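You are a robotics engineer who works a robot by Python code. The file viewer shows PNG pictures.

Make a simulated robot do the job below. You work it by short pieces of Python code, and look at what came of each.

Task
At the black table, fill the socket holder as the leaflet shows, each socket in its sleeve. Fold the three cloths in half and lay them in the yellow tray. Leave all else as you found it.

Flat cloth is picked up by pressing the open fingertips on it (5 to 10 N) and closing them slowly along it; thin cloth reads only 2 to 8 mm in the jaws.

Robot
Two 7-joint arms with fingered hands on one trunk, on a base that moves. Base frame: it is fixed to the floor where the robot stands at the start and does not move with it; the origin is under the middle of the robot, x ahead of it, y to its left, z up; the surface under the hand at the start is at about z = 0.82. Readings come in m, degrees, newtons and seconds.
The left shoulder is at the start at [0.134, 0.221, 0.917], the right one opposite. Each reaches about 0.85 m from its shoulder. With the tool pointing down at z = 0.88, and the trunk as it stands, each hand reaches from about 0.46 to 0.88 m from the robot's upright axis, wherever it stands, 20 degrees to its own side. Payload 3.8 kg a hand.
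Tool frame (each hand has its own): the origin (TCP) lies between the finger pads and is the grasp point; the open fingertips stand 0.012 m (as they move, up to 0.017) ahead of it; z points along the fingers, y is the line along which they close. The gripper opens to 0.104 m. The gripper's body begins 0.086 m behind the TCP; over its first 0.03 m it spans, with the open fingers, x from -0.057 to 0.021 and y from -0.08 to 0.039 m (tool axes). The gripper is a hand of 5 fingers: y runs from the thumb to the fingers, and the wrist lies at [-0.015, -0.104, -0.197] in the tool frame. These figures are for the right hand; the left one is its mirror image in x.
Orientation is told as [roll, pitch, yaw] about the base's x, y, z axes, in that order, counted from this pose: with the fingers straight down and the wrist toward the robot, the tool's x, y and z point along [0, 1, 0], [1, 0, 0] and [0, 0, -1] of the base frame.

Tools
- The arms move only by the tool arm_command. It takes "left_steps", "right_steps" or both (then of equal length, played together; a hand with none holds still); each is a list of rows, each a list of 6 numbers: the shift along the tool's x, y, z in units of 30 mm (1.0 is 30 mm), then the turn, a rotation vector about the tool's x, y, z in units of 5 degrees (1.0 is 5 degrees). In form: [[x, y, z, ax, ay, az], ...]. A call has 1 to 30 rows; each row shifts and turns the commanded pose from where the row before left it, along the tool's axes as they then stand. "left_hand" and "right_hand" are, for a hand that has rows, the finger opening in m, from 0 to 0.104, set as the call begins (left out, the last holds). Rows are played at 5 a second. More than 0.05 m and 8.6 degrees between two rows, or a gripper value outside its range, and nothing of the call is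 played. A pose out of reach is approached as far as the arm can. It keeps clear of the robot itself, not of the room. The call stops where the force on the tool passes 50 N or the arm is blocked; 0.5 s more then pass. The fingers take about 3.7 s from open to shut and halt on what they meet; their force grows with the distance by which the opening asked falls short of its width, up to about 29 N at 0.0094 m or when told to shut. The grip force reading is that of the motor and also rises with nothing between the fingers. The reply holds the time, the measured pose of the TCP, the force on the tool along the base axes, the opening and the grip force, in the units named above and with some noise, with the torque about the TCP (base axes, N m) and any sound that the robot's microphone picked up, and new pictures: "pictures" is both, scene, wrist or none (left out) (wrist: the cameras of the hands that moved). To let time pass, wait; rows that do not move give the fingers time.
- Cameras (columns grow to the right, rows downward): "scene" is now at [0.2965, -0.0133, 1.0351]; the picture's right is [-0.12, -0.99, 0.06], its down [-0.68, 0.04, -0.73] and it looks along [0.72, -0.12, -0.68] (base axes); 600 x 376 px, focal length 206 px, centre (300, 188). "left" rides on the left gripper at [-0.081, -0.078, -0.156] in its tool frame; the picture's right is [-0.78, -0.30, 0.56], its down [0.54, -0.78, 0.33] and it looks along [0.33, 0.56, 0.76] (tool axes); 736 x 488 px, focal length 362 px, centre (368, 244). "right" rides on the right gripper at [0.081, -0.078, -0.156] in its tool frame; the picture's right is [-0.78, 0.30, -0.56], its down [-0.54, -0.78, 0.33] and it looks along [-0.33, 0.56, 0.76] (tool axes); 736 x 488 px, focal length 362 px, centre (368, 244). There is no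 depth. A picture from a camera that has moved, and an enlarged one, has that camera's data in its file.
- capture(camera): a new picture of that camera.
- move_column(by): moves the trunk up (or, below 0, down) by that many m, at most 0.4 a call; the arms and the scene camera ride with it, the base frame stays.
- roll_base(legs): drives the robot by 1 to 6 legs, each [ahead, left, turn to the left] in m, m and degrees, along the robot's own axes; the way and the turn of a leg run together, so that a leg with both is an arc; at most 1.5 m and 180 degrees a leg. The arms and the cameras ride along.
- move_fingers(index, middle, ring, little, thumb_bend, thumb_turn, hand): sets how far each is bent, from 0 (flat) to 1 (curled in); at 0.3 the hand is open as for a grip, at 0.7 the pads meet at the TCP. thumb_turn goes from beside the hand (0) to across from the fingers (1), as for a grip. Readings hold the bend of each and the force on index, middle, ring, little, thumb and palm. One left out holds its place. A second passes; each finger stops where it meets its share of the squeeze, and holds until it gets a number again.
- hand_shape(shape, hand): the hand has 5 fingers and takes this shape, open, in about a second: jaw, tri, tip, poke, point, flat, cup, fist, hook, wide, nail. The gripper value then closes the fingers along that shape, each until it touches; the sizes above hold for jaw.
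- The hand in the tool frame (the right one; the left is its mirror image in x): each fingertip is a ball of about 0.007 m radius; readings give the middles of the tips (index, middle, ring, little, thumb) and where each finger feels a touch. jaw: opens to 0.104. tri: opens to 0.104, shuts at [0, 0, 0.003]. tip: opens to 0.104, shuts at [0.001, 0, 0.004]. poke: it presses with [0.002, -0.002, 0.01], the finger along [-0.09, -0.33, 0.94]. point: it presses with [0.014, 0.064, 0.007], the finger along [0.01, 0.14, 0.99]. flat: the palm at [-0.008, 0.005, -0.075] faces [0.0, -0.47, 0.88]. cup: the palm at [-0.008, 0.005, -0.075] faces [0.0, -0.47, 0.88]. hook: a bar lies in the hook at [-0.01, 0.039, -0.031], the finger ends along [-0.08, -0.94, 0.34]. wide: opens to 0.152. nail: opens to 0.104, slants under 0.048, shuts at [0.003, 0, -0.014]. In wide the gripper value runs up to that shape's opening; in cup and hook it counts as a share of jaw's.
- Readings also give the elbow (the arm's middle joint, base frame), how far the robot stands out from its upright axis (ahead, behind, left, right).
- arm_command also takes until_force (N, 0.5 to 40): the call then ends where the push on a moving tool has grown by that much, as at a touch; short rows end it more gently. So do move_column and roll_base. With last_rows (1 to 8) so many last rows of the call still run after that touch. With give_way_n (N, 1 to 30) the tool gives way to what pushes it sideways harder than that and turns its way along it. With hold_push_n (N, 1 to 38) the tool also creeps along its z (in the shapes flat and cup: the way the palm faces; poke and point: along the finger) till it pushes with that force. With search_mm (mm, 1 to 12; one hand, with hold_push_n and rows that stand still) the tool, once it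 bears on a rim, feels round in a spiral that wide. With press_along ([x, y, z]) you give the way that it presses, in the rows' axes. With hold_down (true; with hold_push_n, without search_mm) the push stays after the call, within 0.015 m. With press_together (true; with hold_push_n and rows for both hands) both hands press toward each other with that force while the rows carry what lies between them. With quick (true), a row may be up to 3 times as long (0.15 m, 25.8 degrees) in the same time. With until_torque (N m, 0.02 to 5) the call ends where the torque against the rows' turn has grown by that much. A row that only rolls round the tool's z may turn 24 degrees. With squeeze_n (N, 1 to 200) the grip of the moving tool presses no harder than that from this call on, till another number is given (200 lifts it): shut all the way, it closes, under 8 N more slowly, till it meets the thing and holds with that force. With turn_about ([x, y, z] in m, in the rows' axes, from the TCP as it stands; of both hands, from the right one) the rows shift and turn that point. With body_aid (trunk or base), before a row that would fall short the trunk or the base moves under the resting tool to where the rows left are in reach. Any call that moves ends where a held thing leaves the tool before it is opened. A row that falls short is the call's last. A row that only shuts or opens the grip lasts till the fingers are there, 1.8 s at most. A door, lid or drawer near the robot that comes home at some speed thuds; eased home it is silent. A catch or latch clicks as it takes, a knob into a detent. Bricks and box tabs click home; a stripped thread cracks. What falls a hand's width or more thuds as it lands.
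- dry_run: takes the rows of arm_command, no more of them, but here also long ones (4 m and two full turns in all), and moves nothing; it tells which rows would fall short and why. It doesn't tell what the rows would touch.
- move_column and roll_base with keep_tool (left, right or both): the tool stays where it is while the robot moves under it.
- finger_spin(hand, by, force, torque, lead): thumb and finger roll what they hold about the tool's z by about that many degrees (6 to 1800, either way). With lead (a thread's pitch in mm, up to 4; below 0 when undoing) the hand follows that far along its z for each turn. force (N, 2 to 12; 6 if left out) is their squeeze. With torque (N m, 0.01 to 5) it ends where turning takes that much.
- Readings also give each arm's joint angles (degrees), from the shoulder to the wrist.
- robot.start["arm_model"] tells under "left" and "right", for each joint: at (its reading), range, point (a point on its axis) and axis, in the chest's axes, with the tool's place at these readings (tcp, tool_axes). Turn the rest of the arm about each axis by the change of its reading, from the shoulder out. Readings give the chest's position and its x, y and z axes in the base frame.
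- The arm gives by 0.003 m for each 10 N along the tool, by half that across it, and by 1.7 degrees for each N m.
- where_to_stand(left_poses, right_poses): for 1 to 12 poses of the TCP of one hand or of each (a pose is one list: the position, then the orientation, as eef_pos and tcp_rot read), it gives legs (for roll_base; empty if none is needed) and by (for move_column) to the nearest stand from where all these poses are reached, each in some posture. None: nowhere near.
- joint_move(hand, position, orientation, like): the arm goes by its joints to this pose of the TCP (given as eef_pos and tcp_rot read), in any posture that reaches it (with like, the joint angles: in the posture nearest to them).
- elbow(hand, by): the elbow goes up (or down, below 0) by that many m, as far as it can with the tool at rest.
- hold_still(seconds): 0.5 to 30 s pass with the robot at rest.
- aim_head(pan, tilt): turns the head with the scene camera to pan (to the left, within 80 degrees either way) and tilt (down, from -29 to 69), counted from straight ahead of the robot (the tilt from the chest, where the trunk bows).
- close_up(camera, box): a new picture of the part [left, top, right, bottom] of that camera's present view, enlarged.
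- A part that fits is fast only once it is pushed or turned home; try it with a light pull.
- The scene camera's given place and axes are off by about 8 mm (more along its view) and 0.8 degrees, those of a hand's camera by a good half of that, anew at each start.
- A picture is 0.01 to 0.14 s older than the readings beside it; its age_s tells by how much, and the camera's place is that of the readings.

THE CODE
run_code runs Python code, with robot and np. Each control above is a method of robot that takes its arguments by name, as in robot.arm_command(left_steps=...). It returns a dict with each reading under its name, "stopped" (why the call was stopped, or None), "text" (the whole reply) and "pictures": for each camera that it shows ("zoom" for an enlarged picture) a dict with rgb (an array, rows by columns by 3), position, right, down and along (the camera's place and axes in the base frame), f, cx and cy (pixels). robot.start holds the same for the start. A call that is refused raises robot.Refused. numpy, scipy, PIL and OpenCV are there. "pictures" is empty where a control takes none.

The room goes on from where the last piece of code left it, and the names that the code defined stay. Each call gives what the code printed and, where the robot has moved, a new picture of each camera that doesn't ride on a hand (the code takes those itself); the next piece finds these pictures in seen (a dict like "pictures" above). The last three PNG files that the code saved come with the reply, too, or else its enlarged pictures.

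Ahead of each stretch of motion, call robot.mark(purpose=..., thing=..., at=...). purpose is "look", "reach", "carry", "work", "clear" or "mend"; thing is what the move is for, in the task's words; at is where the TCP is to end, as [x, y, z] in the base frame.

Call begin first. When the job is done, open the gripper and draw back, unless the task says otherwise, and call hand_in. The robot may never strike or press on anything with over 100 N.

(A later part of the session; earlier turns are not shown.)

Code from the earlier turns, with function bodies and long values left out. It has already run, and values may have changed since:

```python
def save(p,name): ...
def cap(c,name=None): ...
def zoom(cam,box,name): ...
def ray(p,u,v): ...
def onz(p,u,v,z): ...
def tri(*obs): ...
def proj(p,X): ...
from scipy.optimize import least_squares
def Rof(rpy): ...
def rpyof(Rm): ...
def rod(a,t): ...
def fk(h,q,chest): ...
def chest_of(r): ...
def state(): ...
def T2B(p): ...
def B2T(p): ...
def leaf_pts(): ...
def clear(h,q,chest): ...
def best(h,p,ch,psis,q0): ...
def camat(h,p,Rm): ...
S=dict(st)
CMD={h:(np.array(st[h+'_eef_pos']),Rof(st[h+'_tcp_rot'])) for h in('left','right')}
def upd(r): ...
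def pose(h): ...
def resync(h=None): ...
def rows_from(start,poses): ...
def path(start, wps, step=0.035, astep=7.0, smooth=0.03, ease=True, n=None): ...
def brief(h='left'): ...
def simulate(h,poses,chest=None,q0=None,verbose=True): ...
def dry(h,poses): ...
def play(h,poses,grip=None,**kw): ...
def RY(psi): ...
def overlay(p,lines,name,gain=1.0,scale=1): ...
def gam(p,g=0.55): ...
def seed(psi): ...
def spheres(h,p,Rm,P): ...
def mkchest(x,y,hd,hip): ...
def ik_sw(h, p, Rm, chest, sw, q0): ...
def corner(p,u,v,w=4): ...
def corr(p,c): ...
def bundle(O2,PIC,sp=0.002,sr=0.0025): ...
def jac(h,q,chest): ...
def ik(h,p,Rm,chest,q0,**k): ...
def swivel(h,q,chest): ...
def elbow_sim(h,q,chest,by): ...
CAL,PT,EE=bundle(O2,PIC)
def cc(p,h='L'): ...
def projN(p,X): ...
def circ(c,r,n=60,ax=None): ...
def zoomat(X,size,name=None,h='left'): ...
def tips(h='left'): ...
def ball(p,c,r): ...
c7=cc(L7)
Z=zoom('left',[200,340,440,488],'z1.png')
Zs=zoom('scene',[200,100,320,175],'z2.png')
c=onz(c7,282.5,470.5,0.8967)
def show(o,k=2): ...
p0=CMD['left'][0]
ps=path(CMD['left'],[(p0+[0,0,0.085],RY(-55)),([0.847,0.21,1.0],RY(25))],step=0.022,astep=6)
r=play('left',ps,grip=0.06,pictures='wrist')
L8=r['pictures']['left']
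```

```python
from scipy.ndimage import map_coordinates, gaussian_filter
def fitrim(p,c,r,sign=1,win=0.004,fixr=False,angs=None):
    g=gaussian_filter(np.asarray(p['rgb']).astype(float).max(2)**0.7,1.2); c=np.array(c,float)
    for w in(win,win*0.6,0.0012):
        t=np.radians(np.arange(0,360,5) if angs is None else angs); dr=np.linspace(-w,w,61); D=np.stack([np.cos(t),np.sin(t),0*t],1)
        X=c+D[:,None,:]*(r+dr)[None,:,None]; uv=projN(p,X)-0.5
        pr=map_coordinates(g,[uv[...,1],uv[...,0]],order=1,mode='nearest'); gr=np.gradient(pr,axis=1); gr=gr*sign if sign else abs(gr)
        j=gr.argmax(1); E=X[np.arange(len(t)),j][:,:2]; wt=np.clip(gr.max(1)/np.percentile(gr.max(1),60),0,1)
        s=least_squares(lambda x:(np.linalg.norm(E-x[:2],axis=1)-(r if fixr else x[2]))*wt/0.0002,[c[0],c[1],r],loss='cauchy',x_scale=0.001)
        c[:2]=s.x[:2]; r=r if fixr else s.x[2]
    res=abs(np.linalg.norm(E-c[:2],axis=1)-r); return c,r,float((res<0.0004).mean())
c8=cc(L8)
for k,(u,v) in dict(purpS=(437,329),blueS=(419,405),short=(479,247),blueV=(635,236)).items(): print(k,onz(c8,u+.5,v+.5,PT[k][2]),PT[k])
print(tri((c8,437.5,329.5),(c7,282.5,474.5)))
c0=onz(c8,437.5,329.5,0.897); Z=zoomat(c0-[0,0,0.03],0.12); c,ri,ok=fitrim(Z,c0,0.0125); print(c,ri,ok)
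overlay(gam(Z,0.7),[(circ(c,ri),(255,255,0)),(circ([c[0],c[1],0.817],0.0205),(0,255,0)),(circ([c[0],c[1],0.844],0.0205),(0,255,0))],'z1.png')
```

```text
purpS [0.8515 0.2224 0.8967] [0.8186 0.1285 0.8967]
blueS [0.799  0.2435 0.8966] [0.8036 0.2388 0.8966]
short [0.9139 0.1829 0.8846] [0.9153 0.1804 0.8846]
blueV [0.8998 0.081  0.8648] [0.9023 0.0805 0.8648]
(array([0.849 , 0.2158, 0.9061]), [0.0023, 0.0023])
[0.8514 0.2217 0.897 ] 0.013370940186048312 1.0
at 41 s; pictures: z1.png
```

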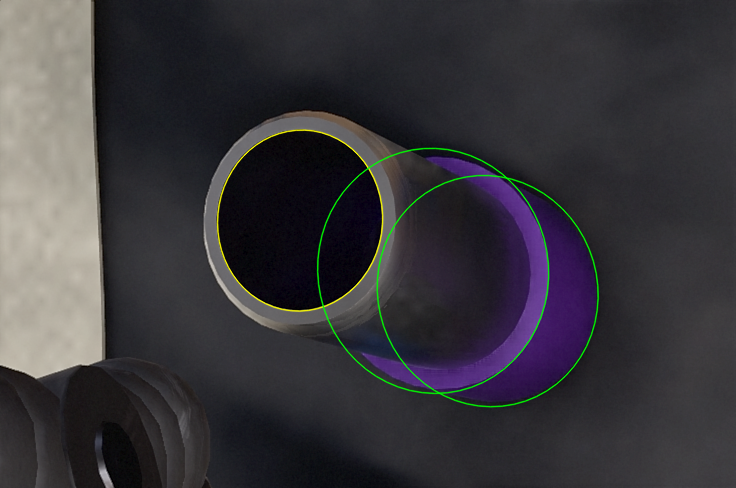

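```python
Za=Z; ca=c.copy()
ps=path(CMD['left'],[([0.8505,0.220,0.925],RY(25))],step=0.02)
r=play('left',ps,grip=0.055); brief()
Zb=zoomat(ca-[0,0,0.025],0.12); cb,ri,ok=fitrim(Zb,ca,0.0133); print(cb,ri,ok)
X,e=tri((Za,*proj(Za,ca)),(Zb,*proj(Zb,cb))); print(X,e)
overlay(gam(Zb,0.7),[(circ(cb,ri),(255,255,0)),(circ([cb[0],cb[1],0.817],0.02),(0,255,0)),(circ([cb[0],cb[1],0.844],0.02),(0,255,0))],'z1.png')
```

```text
t 42.5 left pos [0.8501, 0.2196, 0.9245] T [0.8176 0.3201 0.9245] rot [-0.1, 0.2, 17.9] F [0.2, 0.0, 0.2] open 0.0545 grip 0.0 q [54.6, 95.0, -86.8, 70.3, 65.7, -37.0, 68.5] elb [0.4709, 0.2872, 1.2811] stopped None
[0.8513 0.2215 0.897 ] 0.013496785966886245 1.0
[0.8518 0.2225 0.8952] [0.0001, 0.0001]
at 43 s; pictures: scene, z1.png
```

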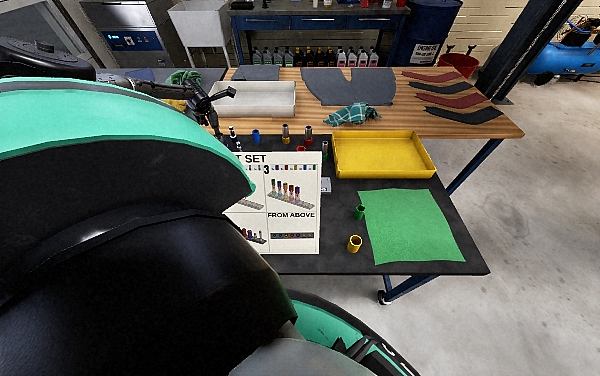

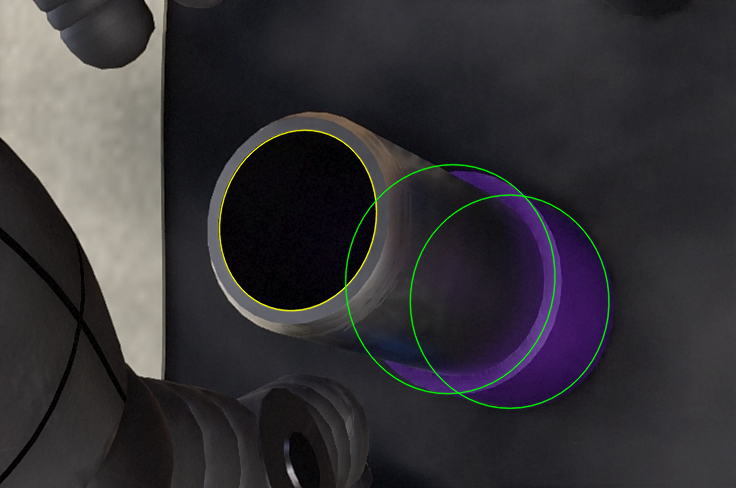

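```python
robot.mark(purpose="reach",thing="purple socket",at=[0.851,0.221,0.888])
g=np.array([0.8508,0.2211,0.888])
r=play('left',path(CMD['left'],[(g,RY(25))],step=0.015),grip=0.05); brief()
def stay(h,n=1): return [CMD[h]]*n
r=play('left',stay('left',1),grip=0.0,squeeze_n=25,pictures='wrist'); brief(); print(S['left_fingertips'],S['left_finger forces']); print(r['text'][-300:])
Zc=zoomat(g-[0,0,0.02],0.13); save(gam(Zc,0.7),'z1.png')
```

```text
t 43.7 left pos [0.8508, 0.2217, 0.8878] T [0.818  0.3223 0.8878] rot [0.0, 0.1, 17.9] F [-0.1, 0.2, -0.2] open 0.0497 grip 0.1 q [51.6, 90.6, -89.1, 65.4, 65.3, -32.3, 71.3] elb [0.4801, 0.2729, 1.2649] stopped None
t 45.9 left pos [0.8505, 0.2214, 0.8877] T [0.8177 0.322  0.8877] rot [0.0, 0.1, 17.9] F [-0.9, -0.1, 0.2] open 0.0232 grip 16.9 q [51.6, 90.6, -89.2, 65.5, 65.2, -32.3, 71.3] elb [0.4801, 0.2729, 1.2649] stopped None
[[-0.0087, 0.0178, 0.0033], [0.0087, 0.015, 0.0037], [0.0246, -0.0076, -0.0596], [0.0355, -0.0069, -0.0661], [0.0005, -0.0227, 0.003]] [7.0, 6.4, 0.0, 0.1, 15.0, 0.0]
vel left (down, up): [-0.354, 0.103]
robot x, y, heading: [0.0526, -0.0173, -51.7]
stands out: [0.55, 0.36, 0.82, 0.48]
chest position: [0.0403, 0.0012, 1.2831]
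chest axes: [[0.6218, -0.7826, -0.0293], [0.7829, 0.6221, -0.0001], [0.0183, -0.0229, 0.9996]]
head pan, tilt: [44.9, 50.0]
stops so far: 1
at 46 s; pictures: scene, z1.png
```

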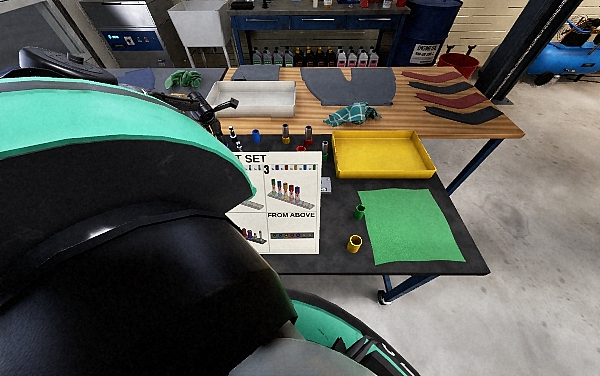

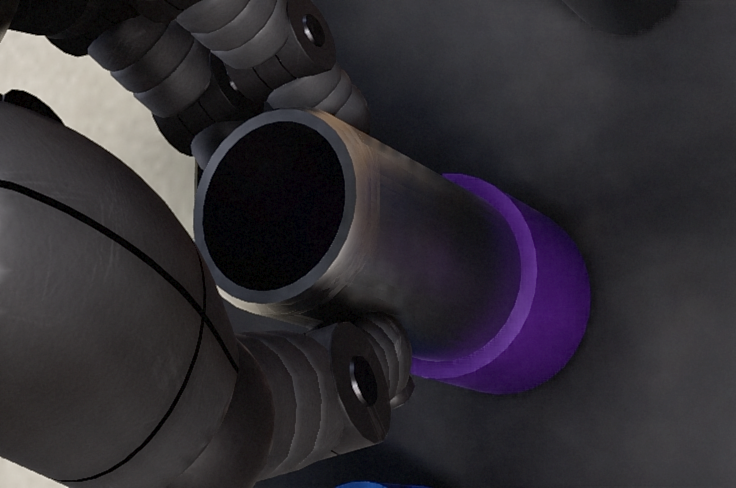

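```python
def edges(p,c,r,angs,win,ax=None,mode='any',chan=None):
    im=np.asarray(p['rgb']).astype(float)**0.6
    g=[gaussian_filter(im[...,k],1.3) for k in range(3)]
    t=np.radians(angs); dr=np.linspace(-win,win,61); D=np.stack([np.cos(t),np.sin(t),0*t],1)
    X=np.array(c)+D[:,None,:]*(r+dr)[None,:,None]; uv=projN(p,X)-0.5
    pr=np.stack([map_coordinates(gg,[uv[...,1],uv[...,0]],order=1,mode='nearest') for gg in g],-1); gr=np.gradient(pr,axis=1)
    s=np.linalg.norm(gr,axis=-1) if mode=='any' else (gr.sum(-1) if mode=='up' else -gr.sum(-1))
    j=s.argmax(1); return uv[np.arange(len(t)),j]+0.5,s.max(1)
def backz(p,uv,z): return np.array([onz(p,u,v,z) for u,v in uv])
def camang(p,c): d=np.array(p['position'])-c; return np.degrees(np.arctan2(d[1],d[0]))
def dims(p,c,z0,r0,span=85,mode='any'):
    a=camang(p,c); z,r=z0,r0
    for win in(0.003,0.0012):
        uv,s=edges(p,[c[0],c[1],z],r,a+np.linspace(-span,span,40),win,mode=mode)
        f=least_squares(lambda x:(np.linalg.norm(backz(p,uv,x[0])[:,:2]-c[:2],axis=1)-x[1])/0.0002,[z,r],loss='cauchy',x_scale=0.001); z,r=f.x
    return round(z,4),round(r,4),float((abs(f.fun)<2).mean())
for Z_,c_ in((Za,ca),(Zb,cb)): print(dims(Z_,c_,0.843,0.0198,mode='down'),dims(Z_,c_,0.816,0.0198))
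PEG={i:T2B([0.6256,0.2812-0.06*i,0.84]) for i in range(7)}
pg=PEG[4]; p0=CMD['left'][0]
ps=path(CMD['left'],[(p0+[0,0,0.14],RY(10)),(T2B([0.68,0.12,1.035]),RY(-85)),([pg[0],pg[1],0.95],RY(-120))],step=0.03,astep=7.5); o=simulate('left',ps); show(o,3); d=dry('left',ps)
```

```text
(np.float64(0.8405), np.float64(0.0195), 1.0) (np.float64(0.814), np.float64(0.0195), 1.0)
(np.float64(0.8397), np.float64(0.0197), 1.0) (np.float64(0.8129), np.float64(0.0196), 1.0)
sim n 24 maxerr 0.0mm 0.0deg min clear 50 at row 23 sphere 11 qend [ 77.  88. -97.  88. 131. -64. -92.]
   e0 c82/19 sw33 [53, 93, -88, 67, 66, -33, 69]
   e0 c131/18 sw24 [57, 102, -82, 75, 76, -38, 47]
   e0 c151/18 sw21 [61, 108, -80, 81, 88, -37, 23]
   e0 c147/17 sw18 [67, 111, -84, 87, 104, -36, -7]
   e0 c119/11 sw14 [74, 111, -88, 90, 116, -43, -33]
   e0 c104/11 sw11 [78, 108, -89, 92, 123, -52, -53]
   e0 c90/11 sw10 [80, 103, -91, 92, 127, -60, -69]
   e0 c56/11 sw14 [78, 93, -95, 90, 130, -63, -86]
   e0 c50/11 sw15 [77, 88, -97, 88, 131, -64, -92]
every row is in reach
at 46 s; pictures: scene
```

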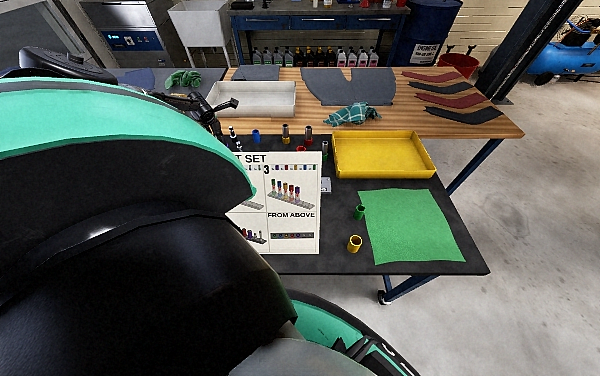

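```python
robot.mark(purpose="carry",thing="purple socket",at=[float(pg[0]),float(pg[1]),0.90])
ps=path(CMD['left'],[(p0+[0,0,0.15],RY(10)),(T2B([0.68,0.12,1.045]),RY(-85)),([pg[0],pg[1],0.95],RY(-120))],step=0.03,astep=7.5)
r=play('left',ps,pictures='wrist'); brief(); L9=r['pictures']['left']; save(L9,'l.png'); print(S['left_fingertips'],S['left_finger forces'])
Zd=zoomat(CMD['left'][0]-[0,0,0.05],0.16); save(gam(Zd,0.8),'z1.png')
```

```text
t 51.2 left pos [0.6259, -0.0344, 0.9495] T [0.6255 0.041  0.9495] rot [0.1, 0.0, -126.9] F [0.0, -0.1, -3.3] open 0.0203 grip 24.9 q [73.8, 88.3, -94.0, 88.5, 130.5, -63.8, -92.3] elb [0.488, 0.2611, 1.269] stopped None
[[-0.0077, 0.0183, 0.0039], [0.0083, 0.0129, 0.0034], [0.0249, -0.0038, -0.0662], [0.0372, -0.0055, -0.0702], [-0.0005, -0.0215, 0.0037]] [13.4, 11.6, 0.1, 0.0, 21.0, 0.0]
at 51 s; pictures: scene, l.png, z1.png
```

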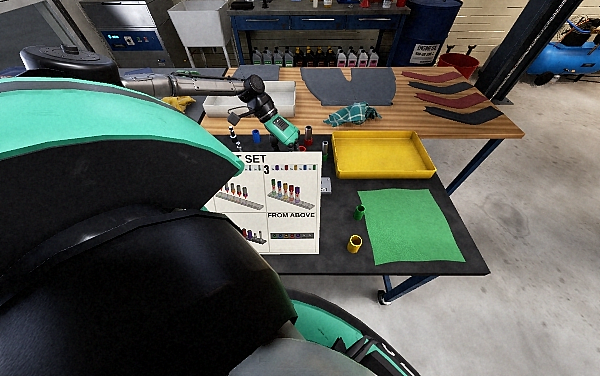

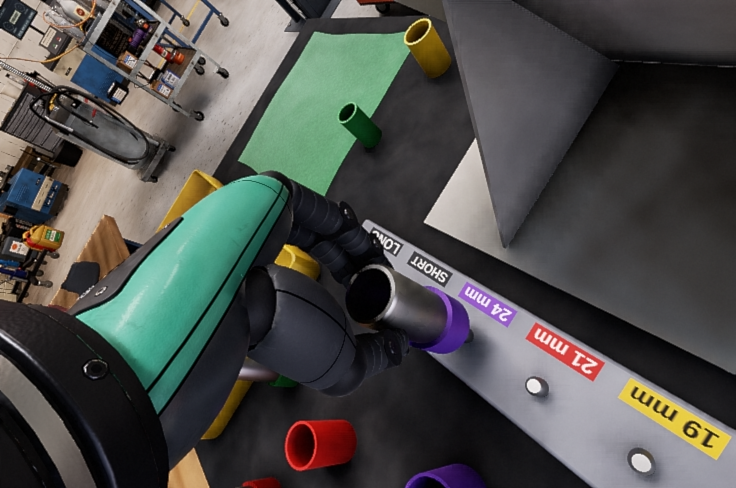

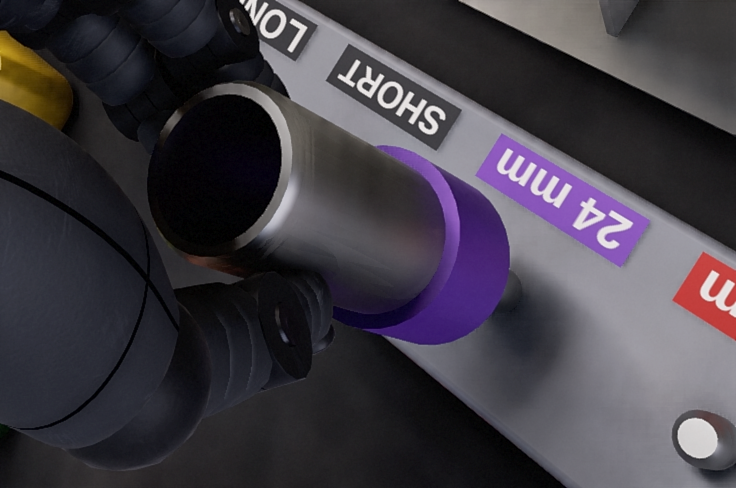

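```python
def frame(ax):
    ax=np.array(ax)/np.linalg.norm(ax); k=np.cross([0,0,1],ax); s=np.linalg.norm(k)
    return rod(k/s,np.arcsin(s)) if s>1e-7 else np.eye(3)
def chans(p): 
    im=np.asarray(p['rgb']).astype(float)**0.6; return [gaussian_filter(im[...,k],1.2) for k in range(3)]
def fitbody(p,top,ax,circles,wins=(0.006,0.003,0.0015,0.001),sz=0.002,name=None,zprior=None,stilt=1.0):
    # circles: (depth below top, radius, arc half-span about the camera side or None, polarity outward)
    G=chans(p); x=np.array([*top,ax[0]/ax[2],ax[1]/ax[2]],float); z0=top[2] if zprior is None else zprior
    for win in wins:
        data=[]; F=frame([x[3],x[4],1])
        for h,r,span,mode in circles:
            c=x[:3]-F[:,2]*h; a=camang(p,c)
            t=np.radians(np.arange(0,360,7.5) if span is None else a+np.linspace(*(span if isinstance(span,tuple) else (-span,span)),36))
            D=np.stack([np.cos(t),np.sin(t),0*t],1)@F.T; dr=np.linspace(-win,win,61)
            uv=projN(p,c+D[:,None,:]*(r+dr)[None,:,None])-0.5
            pr=np.stack([map_coordinates(g,[uv[...,1],uv[...,0]],order=1,mode='nearest') for g in G],-1); gr=np.gradient(pr,axis=1)
            s=np.linalg.norm(gr,axis=-1) if mode==0 else mode*gr.sum(-1)
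            j=s.argmax(1); E=uv[np.arange(len(t)),j]+0.5; w=np.clip(s.max(1)/np.percentile(s.max(1),60),0,1)
            data.append((h,r,np.array([ray(p,*e)[1] for e in E]),w,E))
        o=np.array(p['position'])
        def f(y):
            n=np.array([y[3],y[4],1]); n/=np.linalg.norm(n); e=[]
            for h,r,d,w,E in data:
                c=y[:3]-n*h; X=o+d*(((c-o)@n)/(d@n))[:,None]; e.append((np.linalg.norm(X-c,axis=1)-r)*w/0.0002)
            return np.concatenate(e+[[(y[2]-z0)/sz/4]*16,y[3:]/stilt])
        s=least_squares(f,x,loss='cauchy',x_scale=[.001,.001,.001,.02,.02]); x=s.x
    n=np.array([x[3],x[4],1]); n/=np.linalg.norm(n); k=0; q=[]
    for d in data: m=len(d[3]); q.append(round(float((abs(s.fun[k:k+m])<2).mean()),2)); k+=m
    if name: overlay(gam(p,0.75),[(circ(x[:3]-n*h,r,ax=n),(255,255,0)) for h,r,_,_ in circles],name)
    return x[:3],n,q
def guess(p,uvtop,uvbot,ztop,H):
    t=onz(p,*uvtop,ztop); b=onz(p,*uvbot,ztop-H); return t,(t-b)/np.linalg.norm(t-b)
SP=[(0,0.0134,None,1),(0.057,0.0196,75,-1),(0.0838,0.0196,75,0)]
p,Rm=pose('left'); t0,a0=guess(Zd,(219,168),(425,245),p[2]+0.009,0.0838)
top,ax,q=fitbody(Zd,t0,a0,SP,name='z1.png'); print('top rel tool',Rm.T@(top-p),'axis tool',Rm.T@ax,'tilt',np.degrees(np.arccos(ax[2])),q,'bottom',top-ax*0.0838)
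Ze=zoomat((PEG[3]+PEG[2])/2,0.12); 
for i,(u,v) in {3:(535,385),2:(640,462)}.items():
    c,rr,ok=fitrim(Ze,onz(cc(L9),u,v,0.84),0.0042,sign=-1,win=0.002); print(i,c,B2T(c),rr,ok,PEG[i])
save(Ze,'z2.png')
```

```text
top rel tool [-0.0026  0.001  -0.0118] axis tool [ 0.0127  0.0207 -0.9997] tilt 1.3450041821286614 [1.0, 0.94, 1.0] bottom [ 0.6235 -0.0317  0.8775]
3 [0.6324 0.0261 0.84  ] [0.6247 0.1018 0.84  ] 0.0041271250876586734 1.0 [0.6332 0.0253 0.84  ]
2 [0.6403 0.087  0.84  ] [0.6252 0.1633 0.84  ] 0.004115965003148364 1.0 [0.6404 0.0849 0.84  ]
at 51 s; pictures: z1.png, z2.png
```

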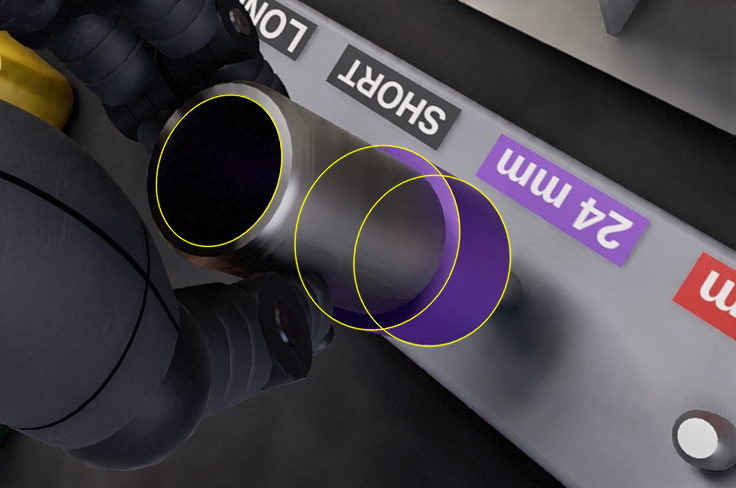

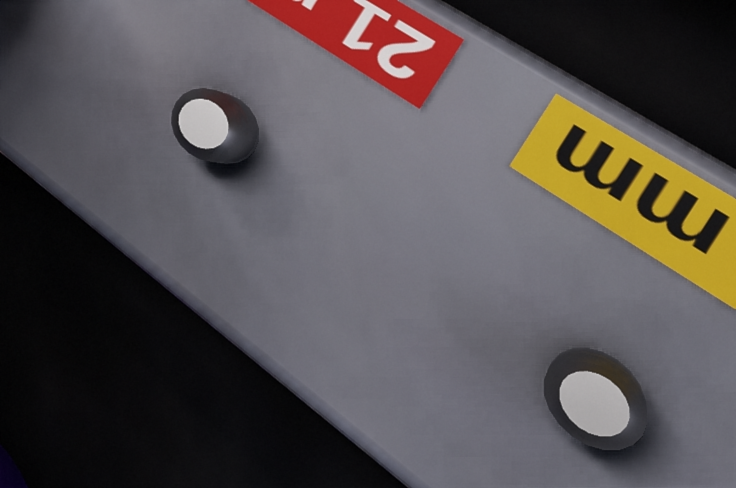

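```python
def align(target_bottom,bottom,ax,h='left'):
    # commanded pose that stands the held thing upright with its bottom at target
    p,Rm=pose(h); dR=frame(ax).T; pc,Rc=CMD[h]
    pn=np.array(target_bottom)-dR@(bottom-p)
    return pn+(pc-p)*0, dR@Rm
c3a,_,_=fitrim(Ze,onz(cc(L9),535,385,0.84),0.0042,sign=-1,win=0.002); c2a,_,_=fitrim(Ze,onz(cc(L9),640,462,0.84),0.0042,sign=-1,win=0.002)
bot=top-ax*0.0838
pn,Rn=align(T2B([0.6235,0.043,0.855]),bot,ax)
r=play('left',path(CMD['left'],[(pn,Rn)],step=0.012)); brief()
p,Rm=pose('left'); Zd=zoomat(p-[0,0,0.05],0.16)
top,ax,q=fitbody(Zd,p+[0,0,0.0118]+Rm@[-0.0026,0.001,0],[0,0,1],SP,name='z1.png'); bot=top-ax*0.0838; print('top rel tool',Rm.T@(top-p),'axis',ax,q,'bottom',B2T(bot))
Zf=zoomat((PEG[3]+PEG[2])/2,0.13,'z2.png')
for i,c0 in((3,c3a),(2,c2a)):
    c,rr,ok=fitrim(Zf,c0,0.0042,sign=-1,win=0.0025); X,e=tri((Ze,*proj(Ze,c0)),(Zf,*proj(Zf,c))); print(i,B2T(c),rr,ok,B2T(X),e,B2T(onz(Zf,*proj(Zf,c),0.846)))
```

```text
t 52.4 left pos [0.6271, -0.0339, 0.9259] T [0.6266 0.0417 0.9259] rot [0.7, -1.3, -127.0] F [0.0, -0.1, -3.1] open 0.02 grip 25.6 q [71.1, 86.7, -95.3, 85.8, 133.9, -61.3, -97.3] elb [0.4911, 0.255, 1.264] stopped None
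top rel tool [-0.0022  0.0011 -0.012 ] axis [-0.0122  0.0014  0.9999] [1.0, 0.94, 1.0] bottom [0.6253 0.0422 0.8541]
3 [0.6244 0.1017 0.84  ] 0.004144310419988979 1.0 [0.6242 0.1025 0.8435] [0.0001, 0.0001] [0.6239 0.1031 0.846 ]
2 [0.6251 0.1632 0.84  ] 0.00413422717771738 1.0 [0.6252 0.1633 0.8393] [0.0001, 0.0001] [0.6245 0.1631 0.846 ]
at 52 s; pictures: scene, z1.png, z2.png
```

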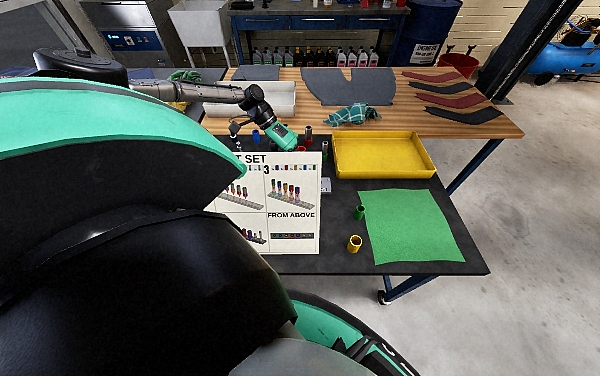

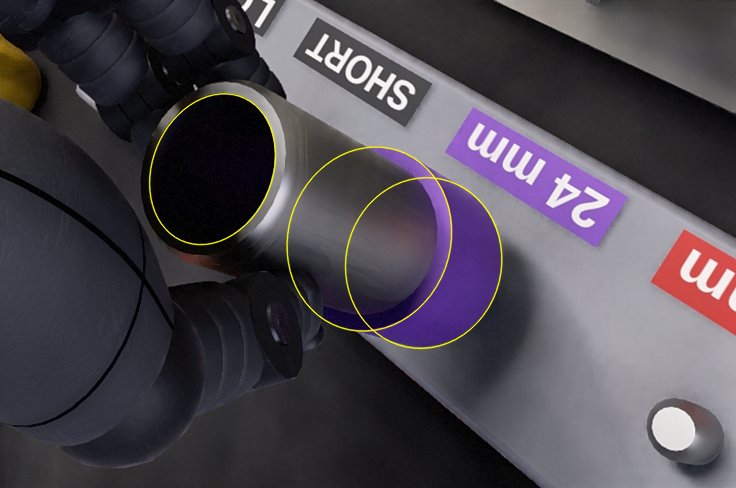

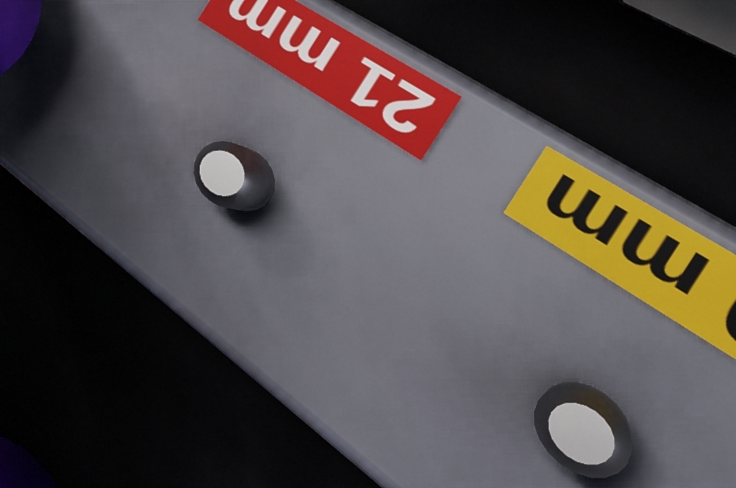

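```python
pn,Rn=align(T2B([0.6236,0.0423,0.850]),bot,ax); off=pn[2]-0.850
ps=[(pn,Rn)]+[(pn-[0,0,0.004*k],Rn) for k in range(1,8)]
r=play('left',ps,until_force=8); brief(); print('bottom z',S['left_eef_pos'][2]-off, r['text'][-400:])
p,Rm=pose('left'); Zd=zoomat(p-[0,0,0.05],0.16)
top,ax,q=fitbody(Zd,p+[0,0,0.0118]+Rm@[-0.0026,0.001,0],[0,0,1],SP,name='z1.png'); bot=top-ax*0.0838; print('top rel tool',Rm.T@(top-p),'axis',ax,q,'bottom',B2T(bot))
```

```text
t 54.7 left pos [0.6262, -0.0348, 0.9009] T [0.6258 0.0407 0.9009] rot [0.1, -1.6, -127.0] F [-0.2, -0.6, -0.8] open 0.0203 grip 25.3 q [68.1, 84.0, -95.8, 82.6, 136.2, -59.6, -100.3] elb [0.4971, 0.2439, 1.256] stopped stopped in row 8 (left hand): the force on the tool changed by as much as was asked; the commanded pose now lies on the row's line, as far along as the tool got
bottom z 0.8291376291278577 .0527, -0.0174, -51.7]
stands out: [0.55, 0.36, 0.61, 0.48]
chest position: [0.0408, 0.001, 1.2834]
chest axes: [[0.6218, -0.7826, -0.0295], [0.7829, 0.6221, -0.0003], [0.0186, -0.0229, 0.9996]]
head pan, tilt: [44.9, 50.1]
stops so far: 1
stopped in row 8 (left hand): the force on the tool changed by as much as was asked; the commanded pose now lies on the row's line, as far along as the tool got
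top rel tool [-0.0019  0.0014 -0.0124] axis [ 0.0047 -0.0124  0.9999] [1.0, 1.0, 1.0] bottom [0.6231 0.0417 0.8295]
at 55 s; pictures: scene, z1.png
```

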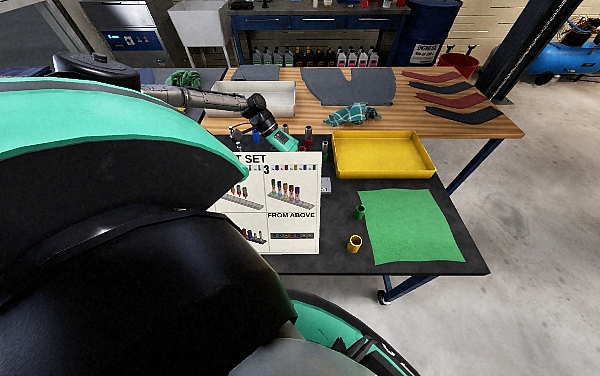

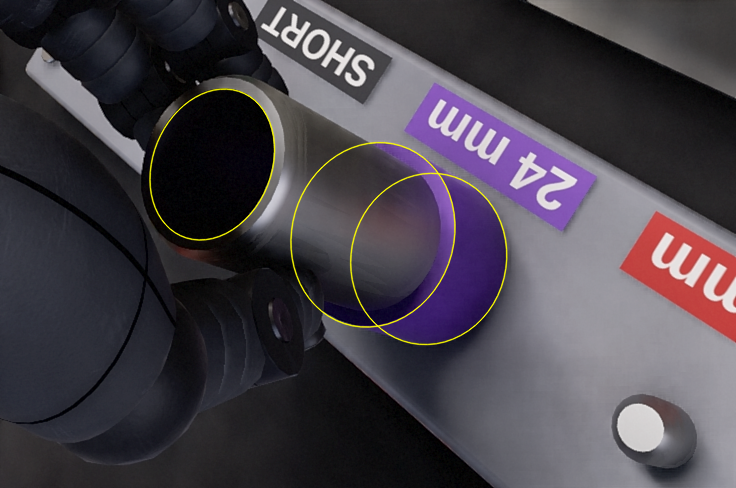

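```python
Zg=zoomat(PEG[3],0.05); c,rr,ok=fitrim(Zg,onz(Zd,640,427,0.844),0.0041,sign=-1,win=0.0025); print(B2T(c),rr,ok)
overlay(gam(Zg,0.8),[(circ(c,rr),(255,255,0)),(circ(c-[0,0,0.002],0.0062),(0,255,0)),(circ(c-[0,0,0.014],0.0062),(255,0,0))],'z2.png')
robot.mark(purpose="work",thing="purple socket",at=[0.626,-0.035,0.899])
r=play('left',stay('left',4),hold_push_n=20); brief(); print(r['text'][-500:])
p,Rm=pose('left'); Zd=zoomat(p-[0,0,0.05],0.16)
top,ax,q=fitbody(Zd,p+[0,0,0.0118]+Rm@[-0.0026,0.001,0],[0,0,1],SP,name='z1.png'); bot=top-ax*0.0838; print('top rel tool',Rm.T@(top-p),'axis',ax,q,'bottom',B2T(bot))
```

```text
[0.6242 0.1026 0.844 ] 0.004050631514749971 1.0
t 55.7 left pos [0.6261, -0.0351, 0.8988] T [0.6258 0.0404 0.8988] rot [0.4, -1.7, -126.9] F [-0.1, 0.4, 13.9] open 0.0208 grip 24.8 q [67.5, 83.5, -95.7, 81.8, 136.8, -59.3, -101.2] elb [0.4971, 0.242, 1.255] stopped None
2, -0.0591, 0.0019]]
right_joint angles: [106.3, 42.8, -64.7, 102.1, -104.5, 102.6, -126.2]
right_elbow: [-0.1099, -0.452, 1.354]
left joints allow a turn about the tool's z of: [110.0, -50.0]
trunk travel left (down, up): [-0.354, 0.102]
robot x, y, heading: [0.0526, -0.0173, -51.7]
stands out: [0.55, 0.36, 0.61, 0.48]
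chest position: [0.0385, 0.0013, 1.2837]
chest axes: [[0.6219, -0.7826, -0.0282], [0.7829, 0.6221, 0.001], [0.0168, -0.0226, 0.9996]]
head pan, tilt: [44.9, 50.1]
stops so far: 1
top rel tool [-0.0022  0.0015 -0.0144] axis [-0.0021 -0.019   0.9998] [1.0, 1.0, 0.97] bottom [0.6232 0.0422 0.8294]
at 56 s; pictures: scene, z2.png, z1.png
```

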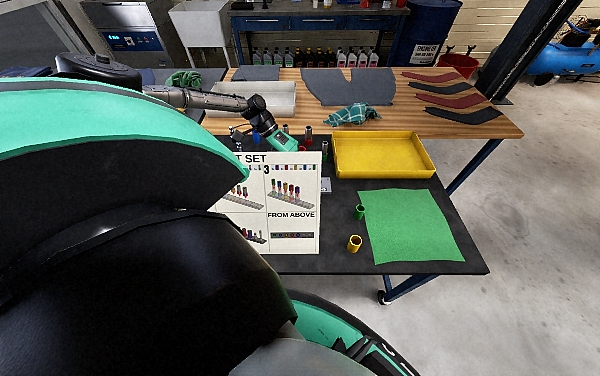

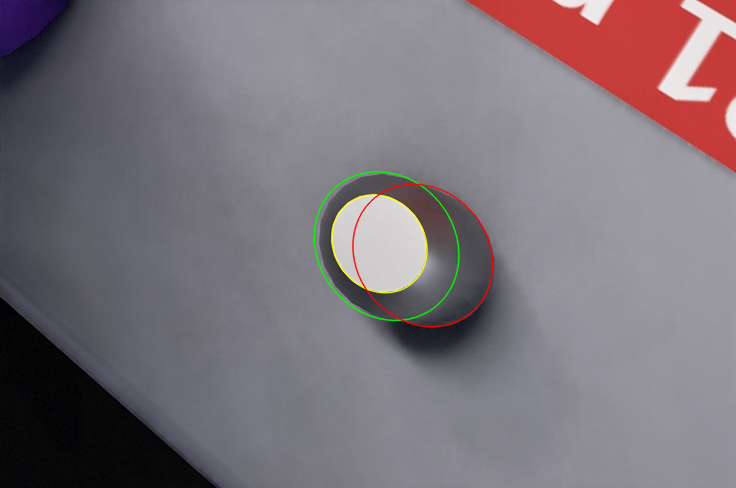

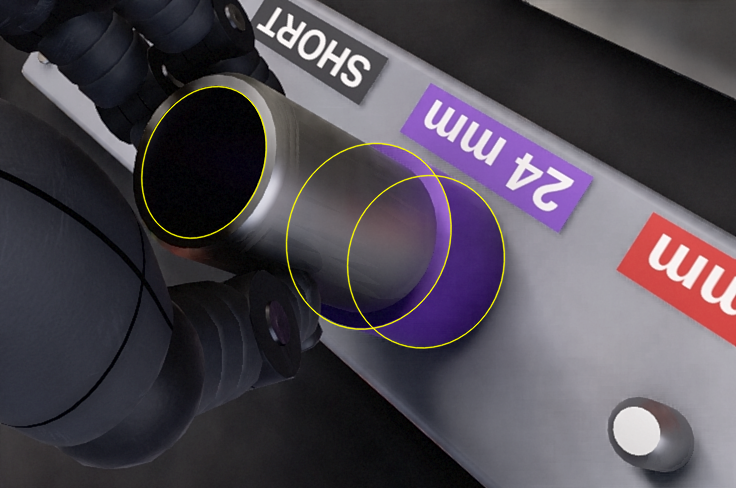

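```python
def play(h,poses,grip=None,**kw):
    a={h+'_steps':rows_from(CMD[h],poses)}
    if grip is not None: a[h+'_hand']=float(grip)
    r=upd(robot.arm_command(**a,**kw)); resync(h)
    for k in r:
        if any(w in k for w in('lean','leant','sound','short','heard','touch ')): print('NOTE',k,r[k])
    for l in r['text'].split('\n'):
        if ':' not in l or any(w in l for w in('sound','short','heard','click','thud')): print('TEXT',l)
    return r
def tgtpose(k,dz): return np.array([PT[k][0],PT[k][1],PT[k][2]+dz])
p0,Rc=CMD['left']
for psi in(-15,-30):
    ps=path(CMD['left'],[(p0+[0,0,0.06],RY(-120)),(T2B([0.72,0.0,1.0]),RY(-80)),(tgtpose('redS',0.05),RY(psi))],step=0.03,astep=7.5); o=simulate('left',ps); show(o,3)
    show(simulate('left',path(ps[-1],[(tgtpose('redS',-0.01),RY(psi))],step=0.02),q0=o[-1][4]),3)
```

```text
sim n 18 maxerr 0.0mm 0.0deg min clear 47 at row 0 sphere 11 qend [ 80.  58. -98.  54.  73. -40.  39.]
   e0 c47/11 sw19 [69, 85, -95, 84, 135, -61, -99]
   e0 c62/11 sw13 [74, 88, -91, 87, 130, -61, -83]
   e0 c88/11 sw10 [77, 86, -90, 84, 123, -53, -60]
   e0 c110/23 sw9 [78, 82, -91, 81, 111, -43, -34]
   e0 c102/23 sw10 [80, 75, -94, 74, 93, -37, -2]
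   e0 c94/23 sw12 [80, 64, -97, 62, 76, -38, 29]
   e0 c89/23 sw13 [80, 58, -98, 54, 73, -40, 39]
sim n 5 maxerr 0.0mm 0.0deg min clear 56 at row 4 sphere 23 qend [ 73.  52. -98.  45.  76. -33.  37.]
   e0 c85/23 sw14 [79, 58, -98, 53, 73, -39, 39]
   e0 c60/23 sw17 [74, 53, -99, 46, 75, -34, 37]
   e0 c56/23 sw17 [73, 52, -98, 45, 76, -33, 37]
sim n 16 maxerr 0.0mm 0.0deg min clear 47 at row 0 sphere 11 qend [ 80.  59. -98.  50.  92. -35.   8.]
   e0 c47/11 sw19 [69, 85, -95, 84, 135, -61, -99]
   e0 c62/11 sw13 [74, 88, -91, 87, 130, -61, -83]
   e0 c88/11 sw10 [77, 86, -90, 84, 123, -53, -61]
   e0 c108/23 sw9 [78, 80, -91, 78, 112, -44, -37]
   e0 c97/23 sw11 [79, 70, -95, 65, 99, -37, -10]
   e0 c89/23 sw14 [80, 59, -98, 50, 92, -35, 8]
   e0 c89/23 sw14 [80, 59, -98, 50, 92, -35, 8]
sim n 5 maxerr 0.0mm 0.0deg min clear 52 at row 4 sphere 23 qend [ 71.  52. -95.  39.  99. -30.   1.]
   e0 c84/23 sw14 [79, 58, -98, 49, 92, -35, 8]
   e0 c56/23 sw16 [72, 53, -96, 40, 98, -30, 2]
   e0 c52/23 sw16 [71, 52, -95, 39, 99, -30, 1]
at 56 s; pictures: none, as the robot has not moved
```

```python
robot.mark(purpose="clear",thing="purple socket",at=[0.626,-0.035,0.96])
r=play('left',stay('left',1),grip=0.046); brief()
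robot.mark(purpose="reach",thing="red socket",at=[float(x) for x in tgtpose('redS',-0.01)])
p0,Rc=CMD['left']
ps=path(CMD['left'],[(p0+[0,0,0.06],RY(-120)),(T2B([0.72,0.0,1.0]),RY(-80)),(tgtpose('redS',0.045),RY(-25))],step=0.03,astep=7.5)
r=play('left',ps,grip=0.052,pictures='wrist'); brief(); save(r['pictures']['left'],'l.png')
def fitstand(k,ri,H=0.0838,rc=0.018,size=0.14,win=0.006,name='z1.png',hc=0.057):
    c0=np.array(PT[k]); Z=zoomat(c0-[0,0,0.03],size); c,rr,ok=fitrim(Z,c0,ri,win=win)
    print(k,'top',c,'T',B2T(c),'moved',np.round((c-c0)*1000,1),'ri',round(rr,4),ok)
    overlay(gam(Z,0.7),[(circ(c,rr),(255,255,0)),(circ(c-[0,0,H],rc),(0,255,0))],name)
    return Z,c,rr
Z,c,ri=fitstand('redS',0.0117)
print(dims(Z,c,c[2]-0.057,0.018,mode='down'),dims(Z,c,c[2]-0.0838,0.018))
```

```text
t 58.8 left pos [0.6268, -0.0353, 0.8998] T [0.6265 0.0403 0.8998] rot [0.4, -1.7, -126.9] F [0.1, -0.2, 0.4] open 0.047 grip 0.1 q [67.5, 83.8, -95.4, 82.3, 136.5, -59.3, -100.8] elb [0.497, 0.244, 1.2551] stopped None
t 62.7 left pos [0.8527, -0.1446, 0.933] T [ 0.8639 -0.0411  0.933 ] rot [0.0, 0.2, -32.1] F [0.5, -0.2, 0.3] open 0.051 grip 0.0 q [78.0, 58.2, -97.5, 51.0, 84.4, -35.0, 19.4] elb [0.528, 0.1169, 1.237] stopped None
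redS top [ 0.856  -0.1433  0.8985] T [ 0.867  -0.0395  0.8985] moved [2.4 1.1 0. ] ri 0.0116 1.0
(np.float64(0.8413), np.float64(0.0174), 0.775) (np.float64(0.8171), np.float64(0.0183), 0.65)
at 63 s; pictures: scene, l.png, z1.png
```

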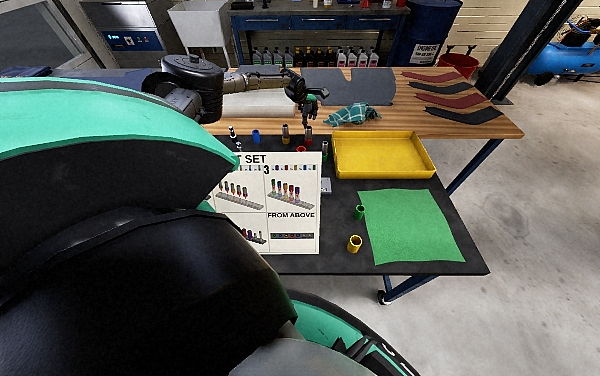

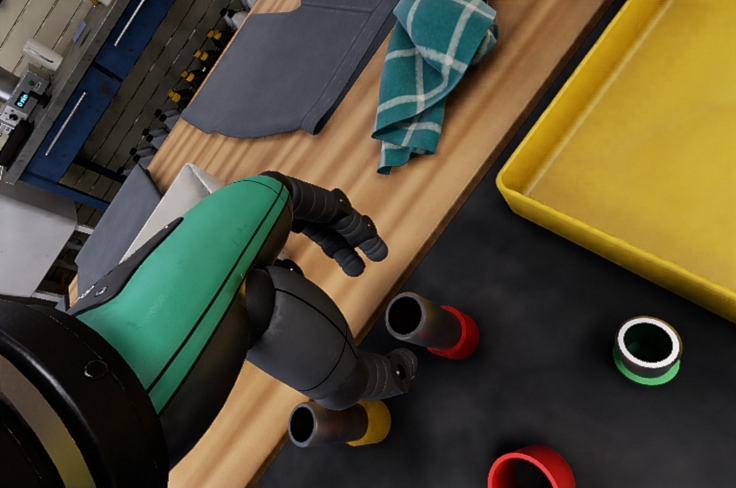

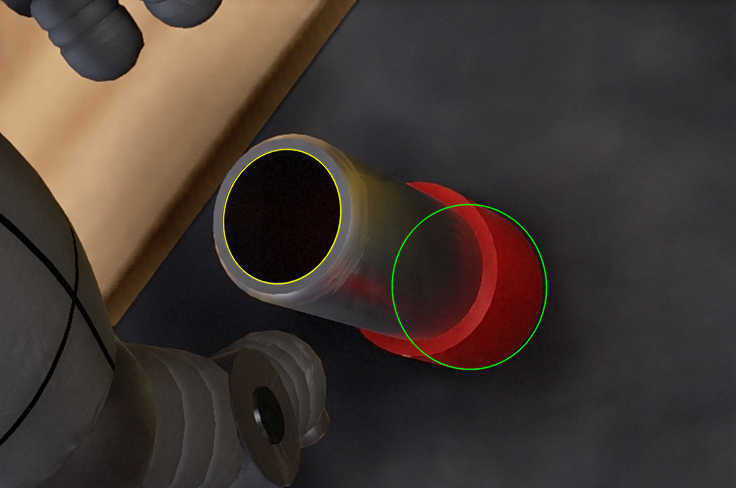

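```python
print(r['text']); print(ps[-1][0], ps[0][0], p0)
d=robot.dry_run(left_steps=[[0,0,0,0,0,0]]); print(d['text']); print(tips())
```

```text
t: 62.7
left_eef_pos: [0.8527, -0.1446, 0.933]
left_tcp_rot: [0.0, 0.2, -32.1]
left_wrist_force: [0.5, -0.2, 0.3]
left_wrist_torque: [0.03, 0.09, -0.02]
left_opening: 0.051
left_grip_force: 0.0
left_shape: tri
left_bend: [0.5, 0.5, 0.95, 0.97, 0.5, 1.0]
left_finger forces: [0.1, 0.0, 0.0, 0.0, 0.0, 0.1]
left_fingertips: [[-0.0098, 0.0329, 0.0043], [0.0086, 0.033, 0.0046], [0.0251, -0.0073, -0.0564], [0.037, -0.0079, -0.0618], [0.0005, -0.0332, 0.0029]]
left_joint angles: [78.0, 58.2, -97.5, 51.0, 84.4, -35.0, 19.4]
left_elbow: [0.528, 0.1169, 1.237]
right_eef_pos: [0.2385, -0.477, 1.335]
right_tcp_rot: [-0.4, -0.2, -51.5]
right_wrist_force: [0.2, -0.1, -0.2]
right_wrist_torque: [0.02, 0.02, 0.0]
right_opening: 0.1037
right_grip_force: 0.0
right_shape: jaw
right_bend: [0.3, 0.3, 0.3, 0.3, 0.3, 0.97]
right_finger forces: [0.0, 0.1, 0.0, 0.0, 0.0, 0.0]
right_fingertips: [[0.006, 0.0584, 0.003], [-0.0106, 0.0591, 0.0044], [-0.0281, 0.0594, -0.0005], [-0.0432, 0.0569, -0.0195], [-0.0002, -0.0591, 0.0019]]
right_joint angles: [106.3, 42.8, -64.7, 102.1, -104.5, 102.6, -126.2]
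right_elbow: [-0.1099, -0.452, 1.354]
left joints allow a turn about the tool's z of: [0.0, -60.0]
trunk travel left (down, up): [-0.354, 0.102]
robot x, y, heading: [0.0526, -0.0173, -51.7]
stands out: [0.66, 0.36, 0.61, 0.48]
chest position: [0.0407, 0.001, 1.2838]
chest axes: [[0.6218, -0.7826, -0.0292], [0.783, 0.622, -0.0001], [0.0182, -0.0228, 0.9996]]
head pan, tilt: [44.9, 50.0]
stops so far: 1
[ 0.8536 -0.1444  0.9435] [ 0.6268 -0.0353  0.9148] [ 0.6268 -0.0353  0.8998]
every row is in reach
left fingertips at the last pose, as now bent (base frame): [[0.876, -0.169, 0.928], [0.885, -0.153, 0.928], [0.86, -0.119, 0.989], [0.866, -0.108, 0.995], [0.825, -0.126, 0.93]]
[array([ 0.8753, -0.1704,  0.9286]), array([ 0.8852, -0.1548,  0.9283]), array([ 0.86  , -0.1196,  0.9894]), array([ 0.8659, -0.1092,  0.9948]), array([ 0.8248, -0.1265,  0.9302])]
at 63 s; pictures: scene
```

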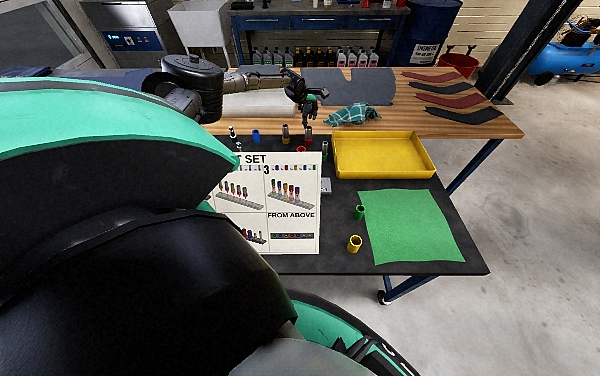

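```python
def cmdsync(h='left',tol=0.002):
    d=robot.dry_run(**{h+'_steps':[[0,0,0,0,0,0]]}); k=[x for x in d if 'fingertips at the last' in x][0]
    df=(np.array(d[k])-np.array(tips(h))).mean(0); p,Rm=pose(h)
    if np.linalg.norm(df)>tol: print('cmd offset',df); CMD[h]=(p+df,Rm)
    return df
def grasp(c,psi,dia,depth=0.010,sq=20):
    g=np.array([c[0],c[1],c[2]-depth])-RY(psi)@[0,0.0005,0]
    play('left',path(CMD['left'],[(g,RY(psi))],step=0.016),grip=dia+0.014); brief()
    play('left',stay('left',1),grip=0.0,squeeze_n=sq); brief(); print(S['left_finger forces'],S['left_fingertips'])
def carry(wps,step=0.03,astep=7.5,minclear=0.025,**kw):
    cmdsync(); ps=path(CMD['left'],wps,step=step,astep=astep); o=simulate('left',ps); d=robot.dry_run(left_steps=rows_from(CMD['left'],ps))
    assert min(x[2] for x in o)>minclear and 'every row' in d['text'], d['text']
    r=play('left',ps,**kw); brief(); print('miss',np.round((pose('left')[0]-ps[-1][0])*1000,1)); return r
def held(model,H,name='z1.png',up=0.011,size=0.16):
    p,Rm=pose('left'); Z=zoomat(p-[0,0,H*0.55],size)
    top,ax,q=fitbody(Z,p+[0,0,up]+Rm@[-0.001,0,0],[0,0,1],model,name=name); bot=top-ax*H
    print('top rel tool',Rm.T@(top-p),'axis',ax,q,'bottom T',B2T(bot)); return Z,top,ax,bot
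def pegs(ids,name='z2.png'):
    out={}
    for i in ids:
        Z=zoomat(PEG[i],0.06); c,rr,ok=fitrim(Z,PEG[i],0.0041,sign=-1,win=0.003); out[i]=B2T(c); print('peg',i,B2T(c),round(rr,4),ok)
    return out
PEG={i:T2B([0.6244-0.0003*(i-3),0.1026-0.0603*(i-3),0.844]) for i in range(7)}
grasp(c,-25,0.029)
robot.mark(purpose="carry",thing="red socket",at=[float(PEG[3][0]),float(PEG[3][1]),0.90])
p0=CMD['left'][0]
r=carry([(p0+[0,0,0.105],RY(-35)),(T2B([0.68,0.09,1.0]),RY(-100)),(PEG[3]+[0,0,0.09],RY(-120))],pictures='wrist'); save(r['pictures']['left'],'l.png')
MR=[(0,0.0116,None,1),(0.057,0.0177,75,-1),(0.0838,0.0177,75,0)]
Z,top,ax,bot=held(MR,0.0838); pp=pegs([2,1])
```

```text
t 63.8 left pos [0.8549, -0.1423, 0.8879] T [ 0.8658 -0.0386  0.8879] rot [0.0, 0.4, -31.7] F [0.1, -0.1, 0.3] open 0.0437 grip 0.0 q [71.5, 52.9, -95.1, 42.0, 88.7, -30.8, 14.3] elb [0.523, 0.0949, 1.212] stopped None
t 65.8 left pos [0.8554, -0.1409, 0.8879] T [ 0.8661 -0.0371  0.8879] rot [0.1, 0.3, -31.6] F [-0.3, 0.7, 1.1] open 0.0194 grip 16.3 q [71.5, 53.0, -95.1, 42.0, 88.6, -30.7, 14.3] elb [0.5219, 0.0961, 1.2121] stopped None
[8.7, 5.8, 0.0, 0.0, 14.4, 0.0] [[-0.0097, 0.016, 0.0039], [0.0089, 0.014, 0.0034], [0.0246, -0.0065, -0.0598], [0.035, -0.0071, -0.0669], [-0.0002, -0.021, 0.0025]]
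sim n 17 maxerr 0.0mm 0.0deg min clear 46 at row 16 sphere 11 qend [  68.   94.  -93.   87.  135.  -65. -102.]
t 69.7 left pos [0.6331, 0.0267, 0.9336] T [0.6253 0.1026 0.9336] rot [0.2, -0.1, -127.2] F [0.2, -0.6, -2.4] open 0.0162 grip 19.7 q [64.0, 93.6, -89.4, 86.4, 135.0, -65.1, -102.5] elb [0.474, 0.2821, 1.2771] stopped None
miss [ 0.9 -0.1 -0.4]
top rel tool [-0.0031  0.0011 -0.0113] axis [-0.0281 -0.0235  0.9993] [1.0, 1.0, 1.0] bottom T [0.6241 0.1054 0.8611]
peg 2 [0.6246 0.1626 0.844 ] 0.004 1.0
peg 1 [0.6251 0.2232 0.844 ] 0.0041 1.0
at 70 s; pictures: scene, l.png, z1.png
```

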